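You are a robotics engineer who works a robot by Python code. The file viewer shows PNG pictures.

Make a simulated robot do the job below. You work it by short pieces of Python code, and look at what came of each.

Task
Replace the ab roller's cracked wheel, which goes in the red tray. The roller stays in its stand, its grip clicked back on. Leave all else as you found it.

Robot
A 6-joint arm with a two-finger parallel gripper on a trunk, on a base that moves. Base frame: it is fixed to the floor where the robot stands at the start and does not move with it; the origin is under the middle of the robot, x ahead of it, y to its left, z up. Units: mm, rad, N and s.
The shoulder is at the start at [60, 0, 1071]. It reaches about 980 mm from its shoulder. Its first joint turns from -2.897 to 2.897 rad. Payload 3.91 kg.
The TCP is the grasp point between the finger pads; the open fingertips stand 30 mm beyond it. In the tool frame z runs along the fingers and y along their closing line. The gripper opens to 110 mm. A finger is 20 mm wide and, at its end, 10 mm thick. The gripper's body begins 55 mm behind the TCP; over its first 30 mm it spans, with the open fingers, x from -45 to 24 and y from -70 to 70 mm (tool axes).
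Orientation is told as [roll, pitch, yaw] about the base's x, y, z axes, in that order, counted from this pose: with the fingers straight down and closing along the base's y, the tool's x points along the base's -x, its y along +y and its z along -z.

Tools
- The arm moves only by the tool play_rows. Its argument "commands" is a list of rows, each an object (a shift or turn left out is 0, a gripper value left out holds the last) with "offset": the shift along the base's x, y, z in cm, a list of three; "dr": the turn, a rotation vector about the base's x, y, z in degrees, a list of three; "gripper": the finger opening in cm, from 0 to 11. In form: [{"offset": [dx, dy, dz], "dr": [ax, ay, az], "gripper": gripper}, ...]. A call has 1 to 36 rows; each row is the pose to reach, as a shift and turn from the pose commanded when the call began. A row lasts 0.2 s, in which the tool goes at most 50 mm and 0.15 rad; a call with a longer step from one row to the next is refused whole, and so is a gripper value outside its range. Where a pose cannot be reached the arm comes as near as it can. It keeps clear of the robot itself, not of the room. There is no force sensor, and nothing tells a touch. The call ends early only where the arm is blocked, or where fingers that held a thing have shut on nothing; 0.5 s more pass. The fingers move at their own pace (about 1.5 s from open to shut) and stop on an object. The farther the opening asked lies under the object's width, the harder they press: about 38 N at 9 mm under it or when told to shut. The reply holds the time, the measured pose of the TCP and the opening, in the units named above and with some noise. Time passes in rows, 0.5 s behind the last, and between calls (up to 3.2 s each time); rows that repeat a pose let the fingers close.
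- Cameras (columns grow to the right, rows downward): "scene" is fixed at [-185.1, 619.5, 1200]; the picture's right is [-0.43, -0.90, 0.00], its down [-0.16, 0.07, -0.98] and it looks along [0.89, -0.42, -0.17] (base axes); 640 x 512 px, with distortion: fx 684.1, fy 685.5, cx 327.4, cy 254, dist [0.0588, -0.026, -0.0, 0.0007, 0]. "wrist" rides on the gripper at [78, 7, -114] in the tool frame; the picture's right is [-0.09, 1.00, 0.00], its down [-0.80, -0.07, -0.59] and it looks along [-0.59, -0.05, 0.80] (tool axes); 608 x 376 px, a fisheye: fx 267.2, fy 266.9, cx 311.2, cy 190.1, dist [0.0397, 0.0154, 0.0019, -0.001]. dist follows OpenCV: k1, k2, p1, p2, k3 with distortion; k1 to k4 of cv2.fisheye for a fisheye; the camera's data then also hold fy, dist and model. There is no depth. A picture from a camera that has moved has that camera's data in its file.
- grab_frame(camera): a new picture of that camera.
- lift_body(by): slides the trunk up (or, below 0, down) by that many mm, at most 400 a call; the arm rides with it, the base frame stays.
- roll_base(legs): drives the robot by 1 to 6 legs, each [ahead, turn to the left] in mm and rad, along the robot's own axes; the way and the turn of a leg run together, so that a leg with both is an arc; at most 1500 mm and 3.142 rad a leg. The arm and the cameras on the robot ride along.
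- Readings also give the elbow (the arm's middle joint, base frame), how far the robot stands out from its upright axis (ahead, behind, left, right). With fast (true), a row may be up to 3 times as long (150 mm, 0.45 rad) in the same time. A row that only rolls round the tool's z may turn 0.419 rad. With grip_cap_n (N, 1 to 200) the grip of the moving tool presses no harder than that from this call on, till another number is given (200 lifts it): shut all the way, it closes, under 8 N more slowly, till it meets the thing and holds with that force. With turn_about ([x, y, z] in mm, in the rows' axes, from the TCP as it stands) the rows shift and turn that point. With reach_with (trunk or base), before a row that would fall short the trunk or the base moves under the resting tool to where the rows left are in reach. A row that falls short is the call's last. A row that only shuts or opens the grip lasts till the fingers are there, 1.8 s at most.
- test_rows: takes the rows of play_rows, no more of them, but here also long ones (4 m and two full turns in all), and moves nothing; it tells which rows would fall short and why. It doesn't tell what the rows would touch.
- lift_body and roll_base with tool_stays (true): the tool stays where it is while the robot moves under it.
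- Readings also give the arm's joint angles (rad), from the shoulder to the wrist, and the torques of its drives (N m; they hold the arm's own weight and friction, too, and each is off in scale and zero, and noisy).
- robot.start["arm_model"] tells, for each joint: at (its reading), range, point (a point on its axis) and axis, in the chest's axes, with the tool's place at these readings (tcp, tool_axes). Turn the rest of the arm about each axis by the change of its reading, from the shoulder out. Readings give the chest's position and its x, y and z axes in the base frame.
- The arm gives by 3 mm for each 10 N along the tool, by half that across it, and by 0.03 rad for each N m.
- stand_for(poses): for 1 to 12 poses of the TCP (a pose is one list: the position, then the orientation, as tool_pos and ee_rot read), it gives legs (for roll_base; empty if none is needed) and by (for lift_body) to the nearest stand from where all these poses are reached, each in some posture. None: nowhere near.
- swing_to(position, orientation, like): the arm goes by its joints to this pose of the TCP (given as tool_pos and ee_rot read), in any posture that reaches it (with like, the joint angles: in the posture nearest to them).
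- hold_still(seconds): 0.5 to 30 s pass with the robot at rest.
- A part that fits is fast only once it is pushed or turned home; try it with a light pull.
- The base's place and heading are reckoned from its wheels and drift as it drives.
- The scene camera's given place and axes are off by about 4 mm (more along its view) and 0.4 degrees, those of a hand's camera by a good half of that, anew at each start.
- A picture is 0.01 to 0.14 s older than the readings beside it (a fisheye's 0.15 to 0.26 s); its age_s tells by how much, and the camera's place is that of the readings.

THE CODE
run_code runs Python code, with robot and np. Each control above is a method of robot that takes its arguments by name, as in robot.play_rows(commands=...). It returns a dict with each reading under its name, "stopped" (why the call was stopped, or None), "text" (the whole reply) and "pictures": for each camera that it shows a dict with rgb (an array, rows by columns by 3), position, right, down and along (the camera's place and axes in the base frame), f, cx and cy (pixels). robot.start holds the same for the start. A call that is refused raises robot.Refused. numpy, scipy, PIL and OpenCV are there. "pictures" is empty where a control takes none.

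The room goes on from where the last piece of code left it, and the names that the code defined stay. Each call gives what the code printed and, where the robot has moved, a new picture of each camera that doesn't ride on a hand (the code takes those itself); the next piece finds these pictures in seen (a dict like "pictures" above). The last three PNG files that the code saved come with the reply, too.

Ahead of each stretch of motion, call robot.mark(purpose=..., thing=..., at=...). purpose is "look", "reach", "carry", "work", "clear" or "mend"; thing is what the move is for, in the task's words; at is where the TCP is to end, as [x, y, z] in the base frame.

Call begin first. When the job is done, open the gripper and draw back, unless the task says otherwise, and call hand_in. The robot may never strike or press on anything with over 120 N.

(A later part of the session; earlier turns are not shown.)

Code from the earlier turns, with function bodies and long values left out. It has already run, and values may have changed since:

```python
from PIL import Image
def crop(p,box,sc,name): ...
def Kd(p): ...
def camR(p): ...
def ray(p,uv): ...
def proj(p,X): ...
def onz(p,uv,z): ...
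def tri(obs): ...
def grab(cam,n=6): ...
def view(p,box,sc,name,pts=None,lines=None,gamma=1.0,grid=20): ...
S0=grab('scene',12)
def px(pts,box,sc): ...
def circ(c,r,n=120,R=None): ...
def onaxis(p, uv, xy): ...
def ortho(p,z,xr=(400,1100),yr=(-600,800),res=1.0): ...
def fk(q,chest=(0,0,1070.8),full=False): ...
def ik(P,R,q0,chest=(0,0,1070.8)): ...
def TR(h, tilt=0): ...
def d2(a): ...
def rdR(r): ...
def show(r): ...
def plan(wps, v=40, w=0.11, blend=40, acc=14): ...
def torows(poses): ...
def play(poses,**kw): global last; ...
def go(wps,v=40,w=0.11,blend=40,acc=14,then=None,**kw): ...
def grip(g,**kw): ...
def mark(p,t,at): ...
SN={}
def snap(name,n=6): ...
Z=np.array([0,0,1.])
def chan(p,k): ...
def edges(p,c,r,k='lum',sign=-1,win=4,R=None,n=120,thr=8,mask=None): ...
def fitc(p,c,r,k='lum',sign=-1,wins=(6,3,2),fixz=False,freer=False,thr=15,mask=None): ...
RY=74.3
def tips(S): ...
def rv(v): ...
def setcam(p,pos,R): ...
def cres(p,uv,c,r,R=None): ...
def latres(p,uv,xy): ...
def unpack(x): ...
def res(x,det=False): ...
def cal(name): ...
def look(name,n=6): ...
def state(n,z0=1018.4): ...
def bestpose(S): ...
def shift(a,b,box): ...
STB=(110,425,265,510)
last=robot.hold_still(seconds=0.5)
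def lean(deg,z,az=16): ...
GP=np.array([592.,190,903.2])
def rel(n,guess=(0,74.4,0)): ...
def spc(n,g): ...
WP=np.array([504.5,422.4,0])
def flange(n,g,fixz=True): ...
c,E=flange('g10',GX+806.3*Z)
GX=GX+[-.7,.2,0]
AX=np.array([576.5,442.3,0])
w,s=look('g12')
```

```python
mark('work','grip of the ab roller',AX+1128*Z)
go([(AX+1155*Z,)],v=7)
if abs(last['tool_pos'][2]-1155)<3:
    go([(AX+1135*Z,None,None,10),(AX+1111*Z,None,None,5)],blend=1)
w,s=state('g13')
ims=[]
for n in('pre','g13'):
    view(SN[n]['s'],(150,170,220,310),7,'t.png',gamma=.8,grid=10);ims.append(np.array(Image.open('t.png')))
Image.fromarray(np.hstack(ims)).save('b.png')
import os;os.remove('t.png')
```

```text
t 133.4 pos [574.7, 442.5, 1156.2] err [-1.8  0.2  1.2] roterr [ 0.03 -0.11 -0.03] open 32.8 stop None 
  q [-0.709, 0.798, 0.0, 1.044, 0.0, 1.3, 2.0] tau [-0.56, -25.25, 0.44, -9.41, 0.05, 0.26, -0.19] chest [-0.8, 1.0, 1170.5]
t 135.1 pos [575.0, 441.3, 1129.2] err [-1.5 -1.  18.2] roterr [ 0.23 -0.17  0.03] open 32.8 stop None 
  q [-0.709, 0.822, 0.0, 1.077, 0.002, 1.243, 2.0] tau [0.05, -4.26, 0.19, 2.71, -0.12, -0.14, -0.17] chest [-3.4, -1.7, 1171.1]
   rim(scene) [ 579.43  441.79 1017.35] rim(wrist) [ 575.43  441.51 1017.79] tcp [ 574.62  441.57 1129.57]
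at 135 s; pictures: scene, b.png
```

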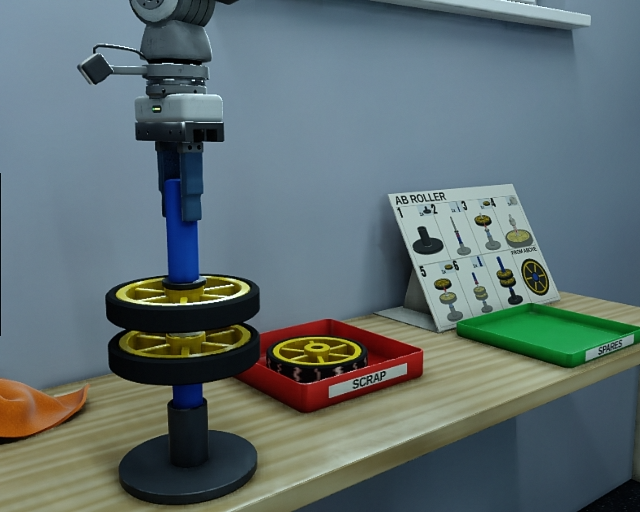

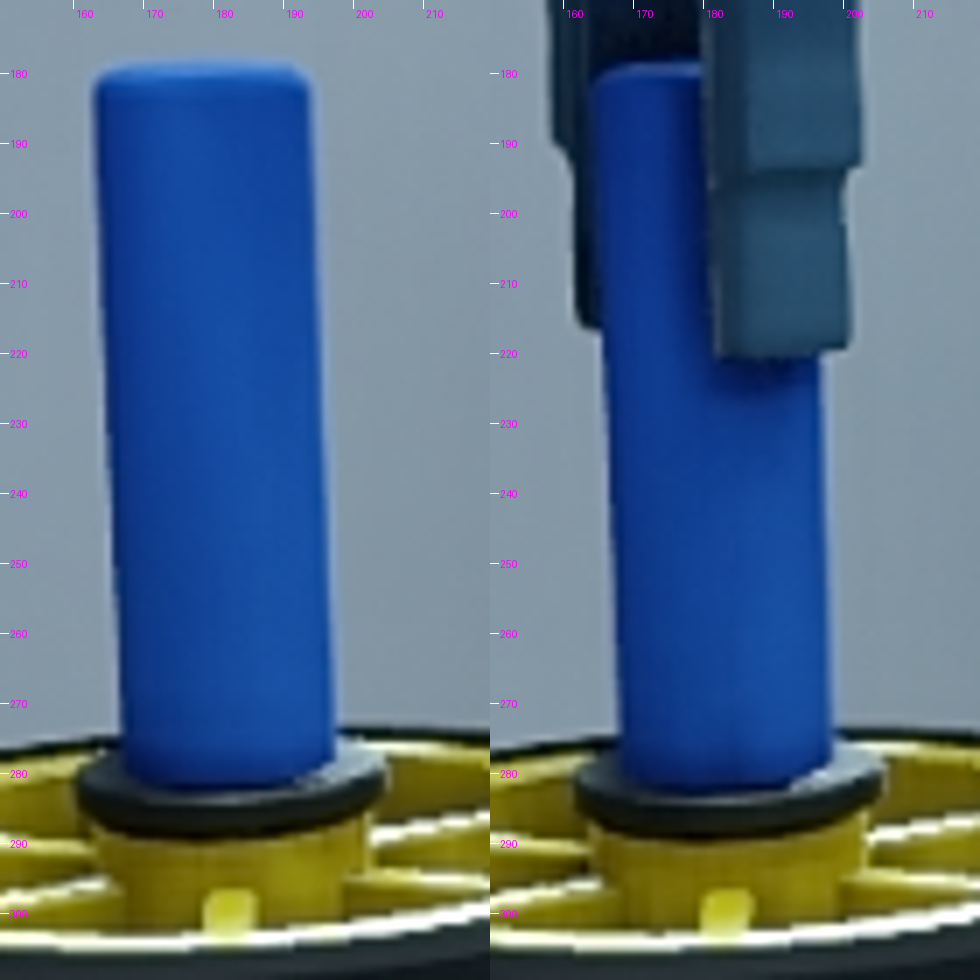

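```python
mark('work','grip of the ab roller',AX+1132.5*Z)
go([(AX+1132.5*Z,)],v=5)
w,s=state('g14',1020)
ims=[]
for n in('g13','g14'):
    view(SN[n]['s'],(140,170,230,420),4.5,'t.png',gamma=.8,grid=10);ims.append(np.array(Image.open('t.png')))
Image.fromarray(np.hstack(ims)).save('b.png');os.remove('t.png')
```

```text
t 136.6 pos [577.2, 442.5, 1130.3] err [ 0.7  0.2 -2.2] roterr [-0.11 -0.03 -0.03] open 32.8 stop None 
  q [-0.709, 0.815, 0.0, 1.08, -0.002, 1.248, 2.002] tau [-0.8, -29.62, -0.02, -11.66, 0.1, 0.35, -0.14] chest [0.5, 1.0, 1170.3]
   rim(scene) [ 582.11  441.6  1017.03] rim(wrist) [ 577.53  442.91 1018.05] tcp [ 577.25  443.49 1129.59]
at 137 s; pictures: scene, b.png
```

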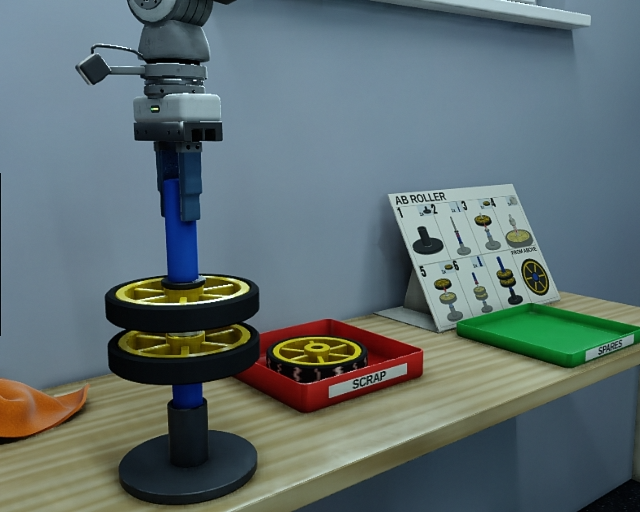

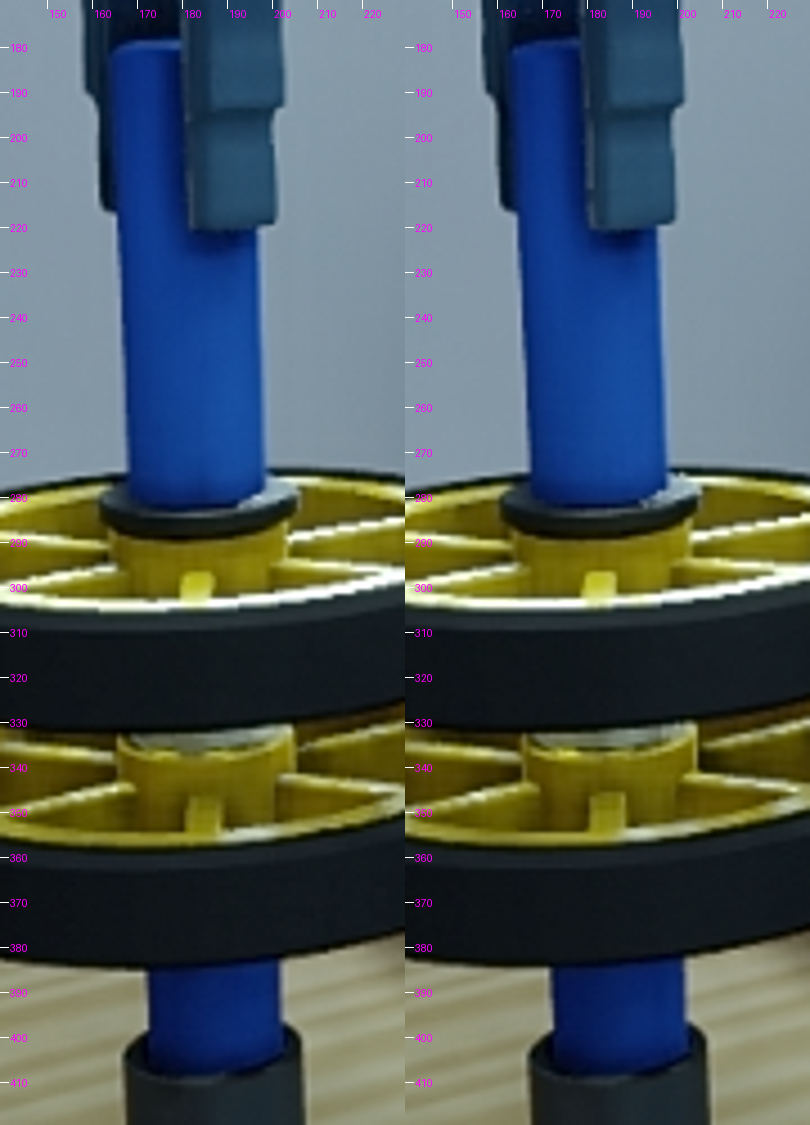

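```python
END=np.array([500.,370,1235])
mark('clear','grip of the ab roller',END)
go([(AX+1128.5*Z,)],v=4)
grip(66)
go([(AX+1185*Z,None,None,25),(AX+1215*Z,None,80),(END,)],blend=[1,28])
w,s=look('end',10)
print('upper',fitc(s,[578,443,1017.5],RY,wins=(3,2))[0],'stand',shift(S0,s,STB),'grip',shift(S0,s,(155,172,205,200)))
for nm,b in(('red',(320,375,428,415)),('green',(560,345,638,370)),('card',(385,180,520,290)),('cloth',(5,375,95,445))): print(nm,shift(S0,s,b))
view(s,(80,160,430,512),3,'b.png',gamma=.7);view(w,(0,0,608,376),2,'a.png')
```

```text
t 137.5 pos [576.4, 443.0, 1128.8] err [-0.1  0.7  0.3] roterr [ 0.    0.   -0.03] open 32.8 stop None 
  q [-0.709, 0.817, 0.0, 1.079, 0.0, 1.246, 2.0] tau [-0.08, -25.59, -0.05, -9.06, 0.13, 0.04, -0.24] chest [0.0, 1.0, 1171.3]
t 138.4 pos [576.7, 443.1, 1128.6] err [0.2 0.8 0.1] roterr [ 0.    0.   -0.03] open 65.7 stop None 
  q [-0.709, 0.817, 0.0, 1.079, 0.0, 1.246, 2.0] tau [-0.91, -24.86, -0.17, -8.82, 0.14, 0.13, -0.2] chest [0.1, 1.0, 1171.2]
t 140.6 pos [500.5, 369.7, 1234.9] err [ 0.5 -0.3 -0.1] roterr [ 0.18 -0.01 -0.03] open 79.9 stop None 
  q [-0.698, 0.454, 0.0, 1.417, 0.0, 1.269, 1.99] tau [-0.49, -18.36, 0.05, -9.25, 0.18, 0.3, -0.17] chest [0.0, 0.9, 1171.2]
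upper [ 578.92  442.28 1017.57] stand [-0.06 -0.02] grip [ 0.5  -0.04]
red [-0.01  0.01]
green [-0.01 -0.08]
card [-0.01  0.  ]
cloth [ 0.02 -0.02]
at 141 s; pictures: scene, b.png, a.png
```

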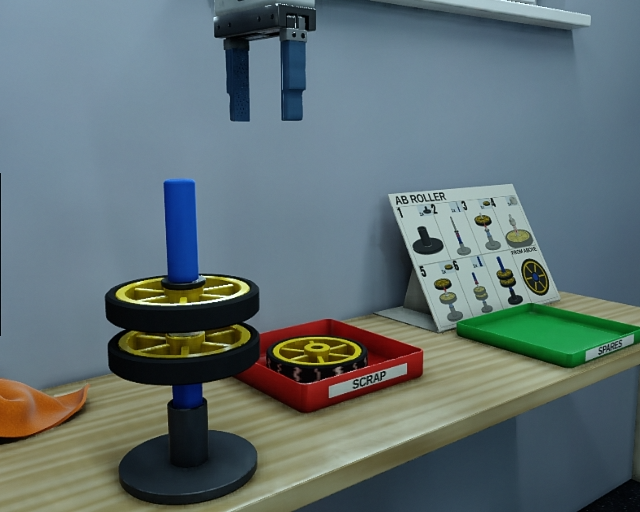

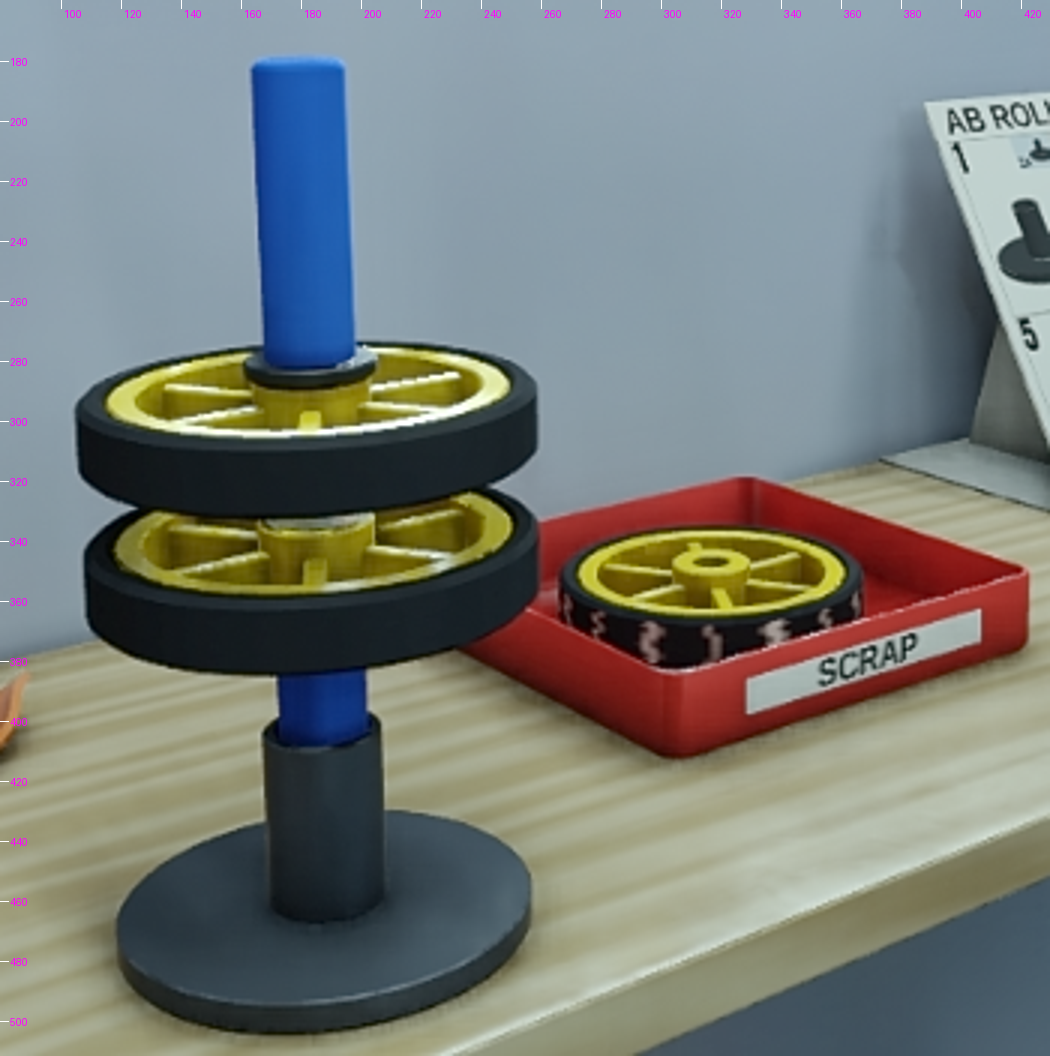

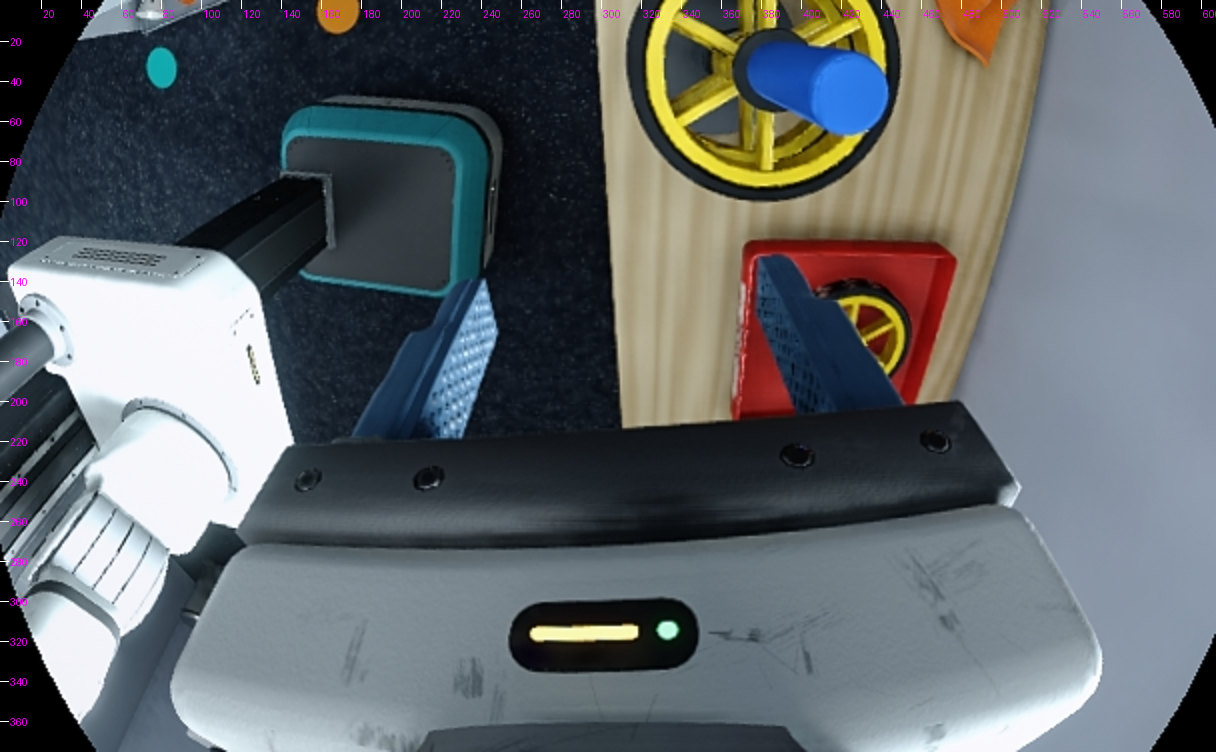

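Request:
hand_in()

```text
Handed in.
```

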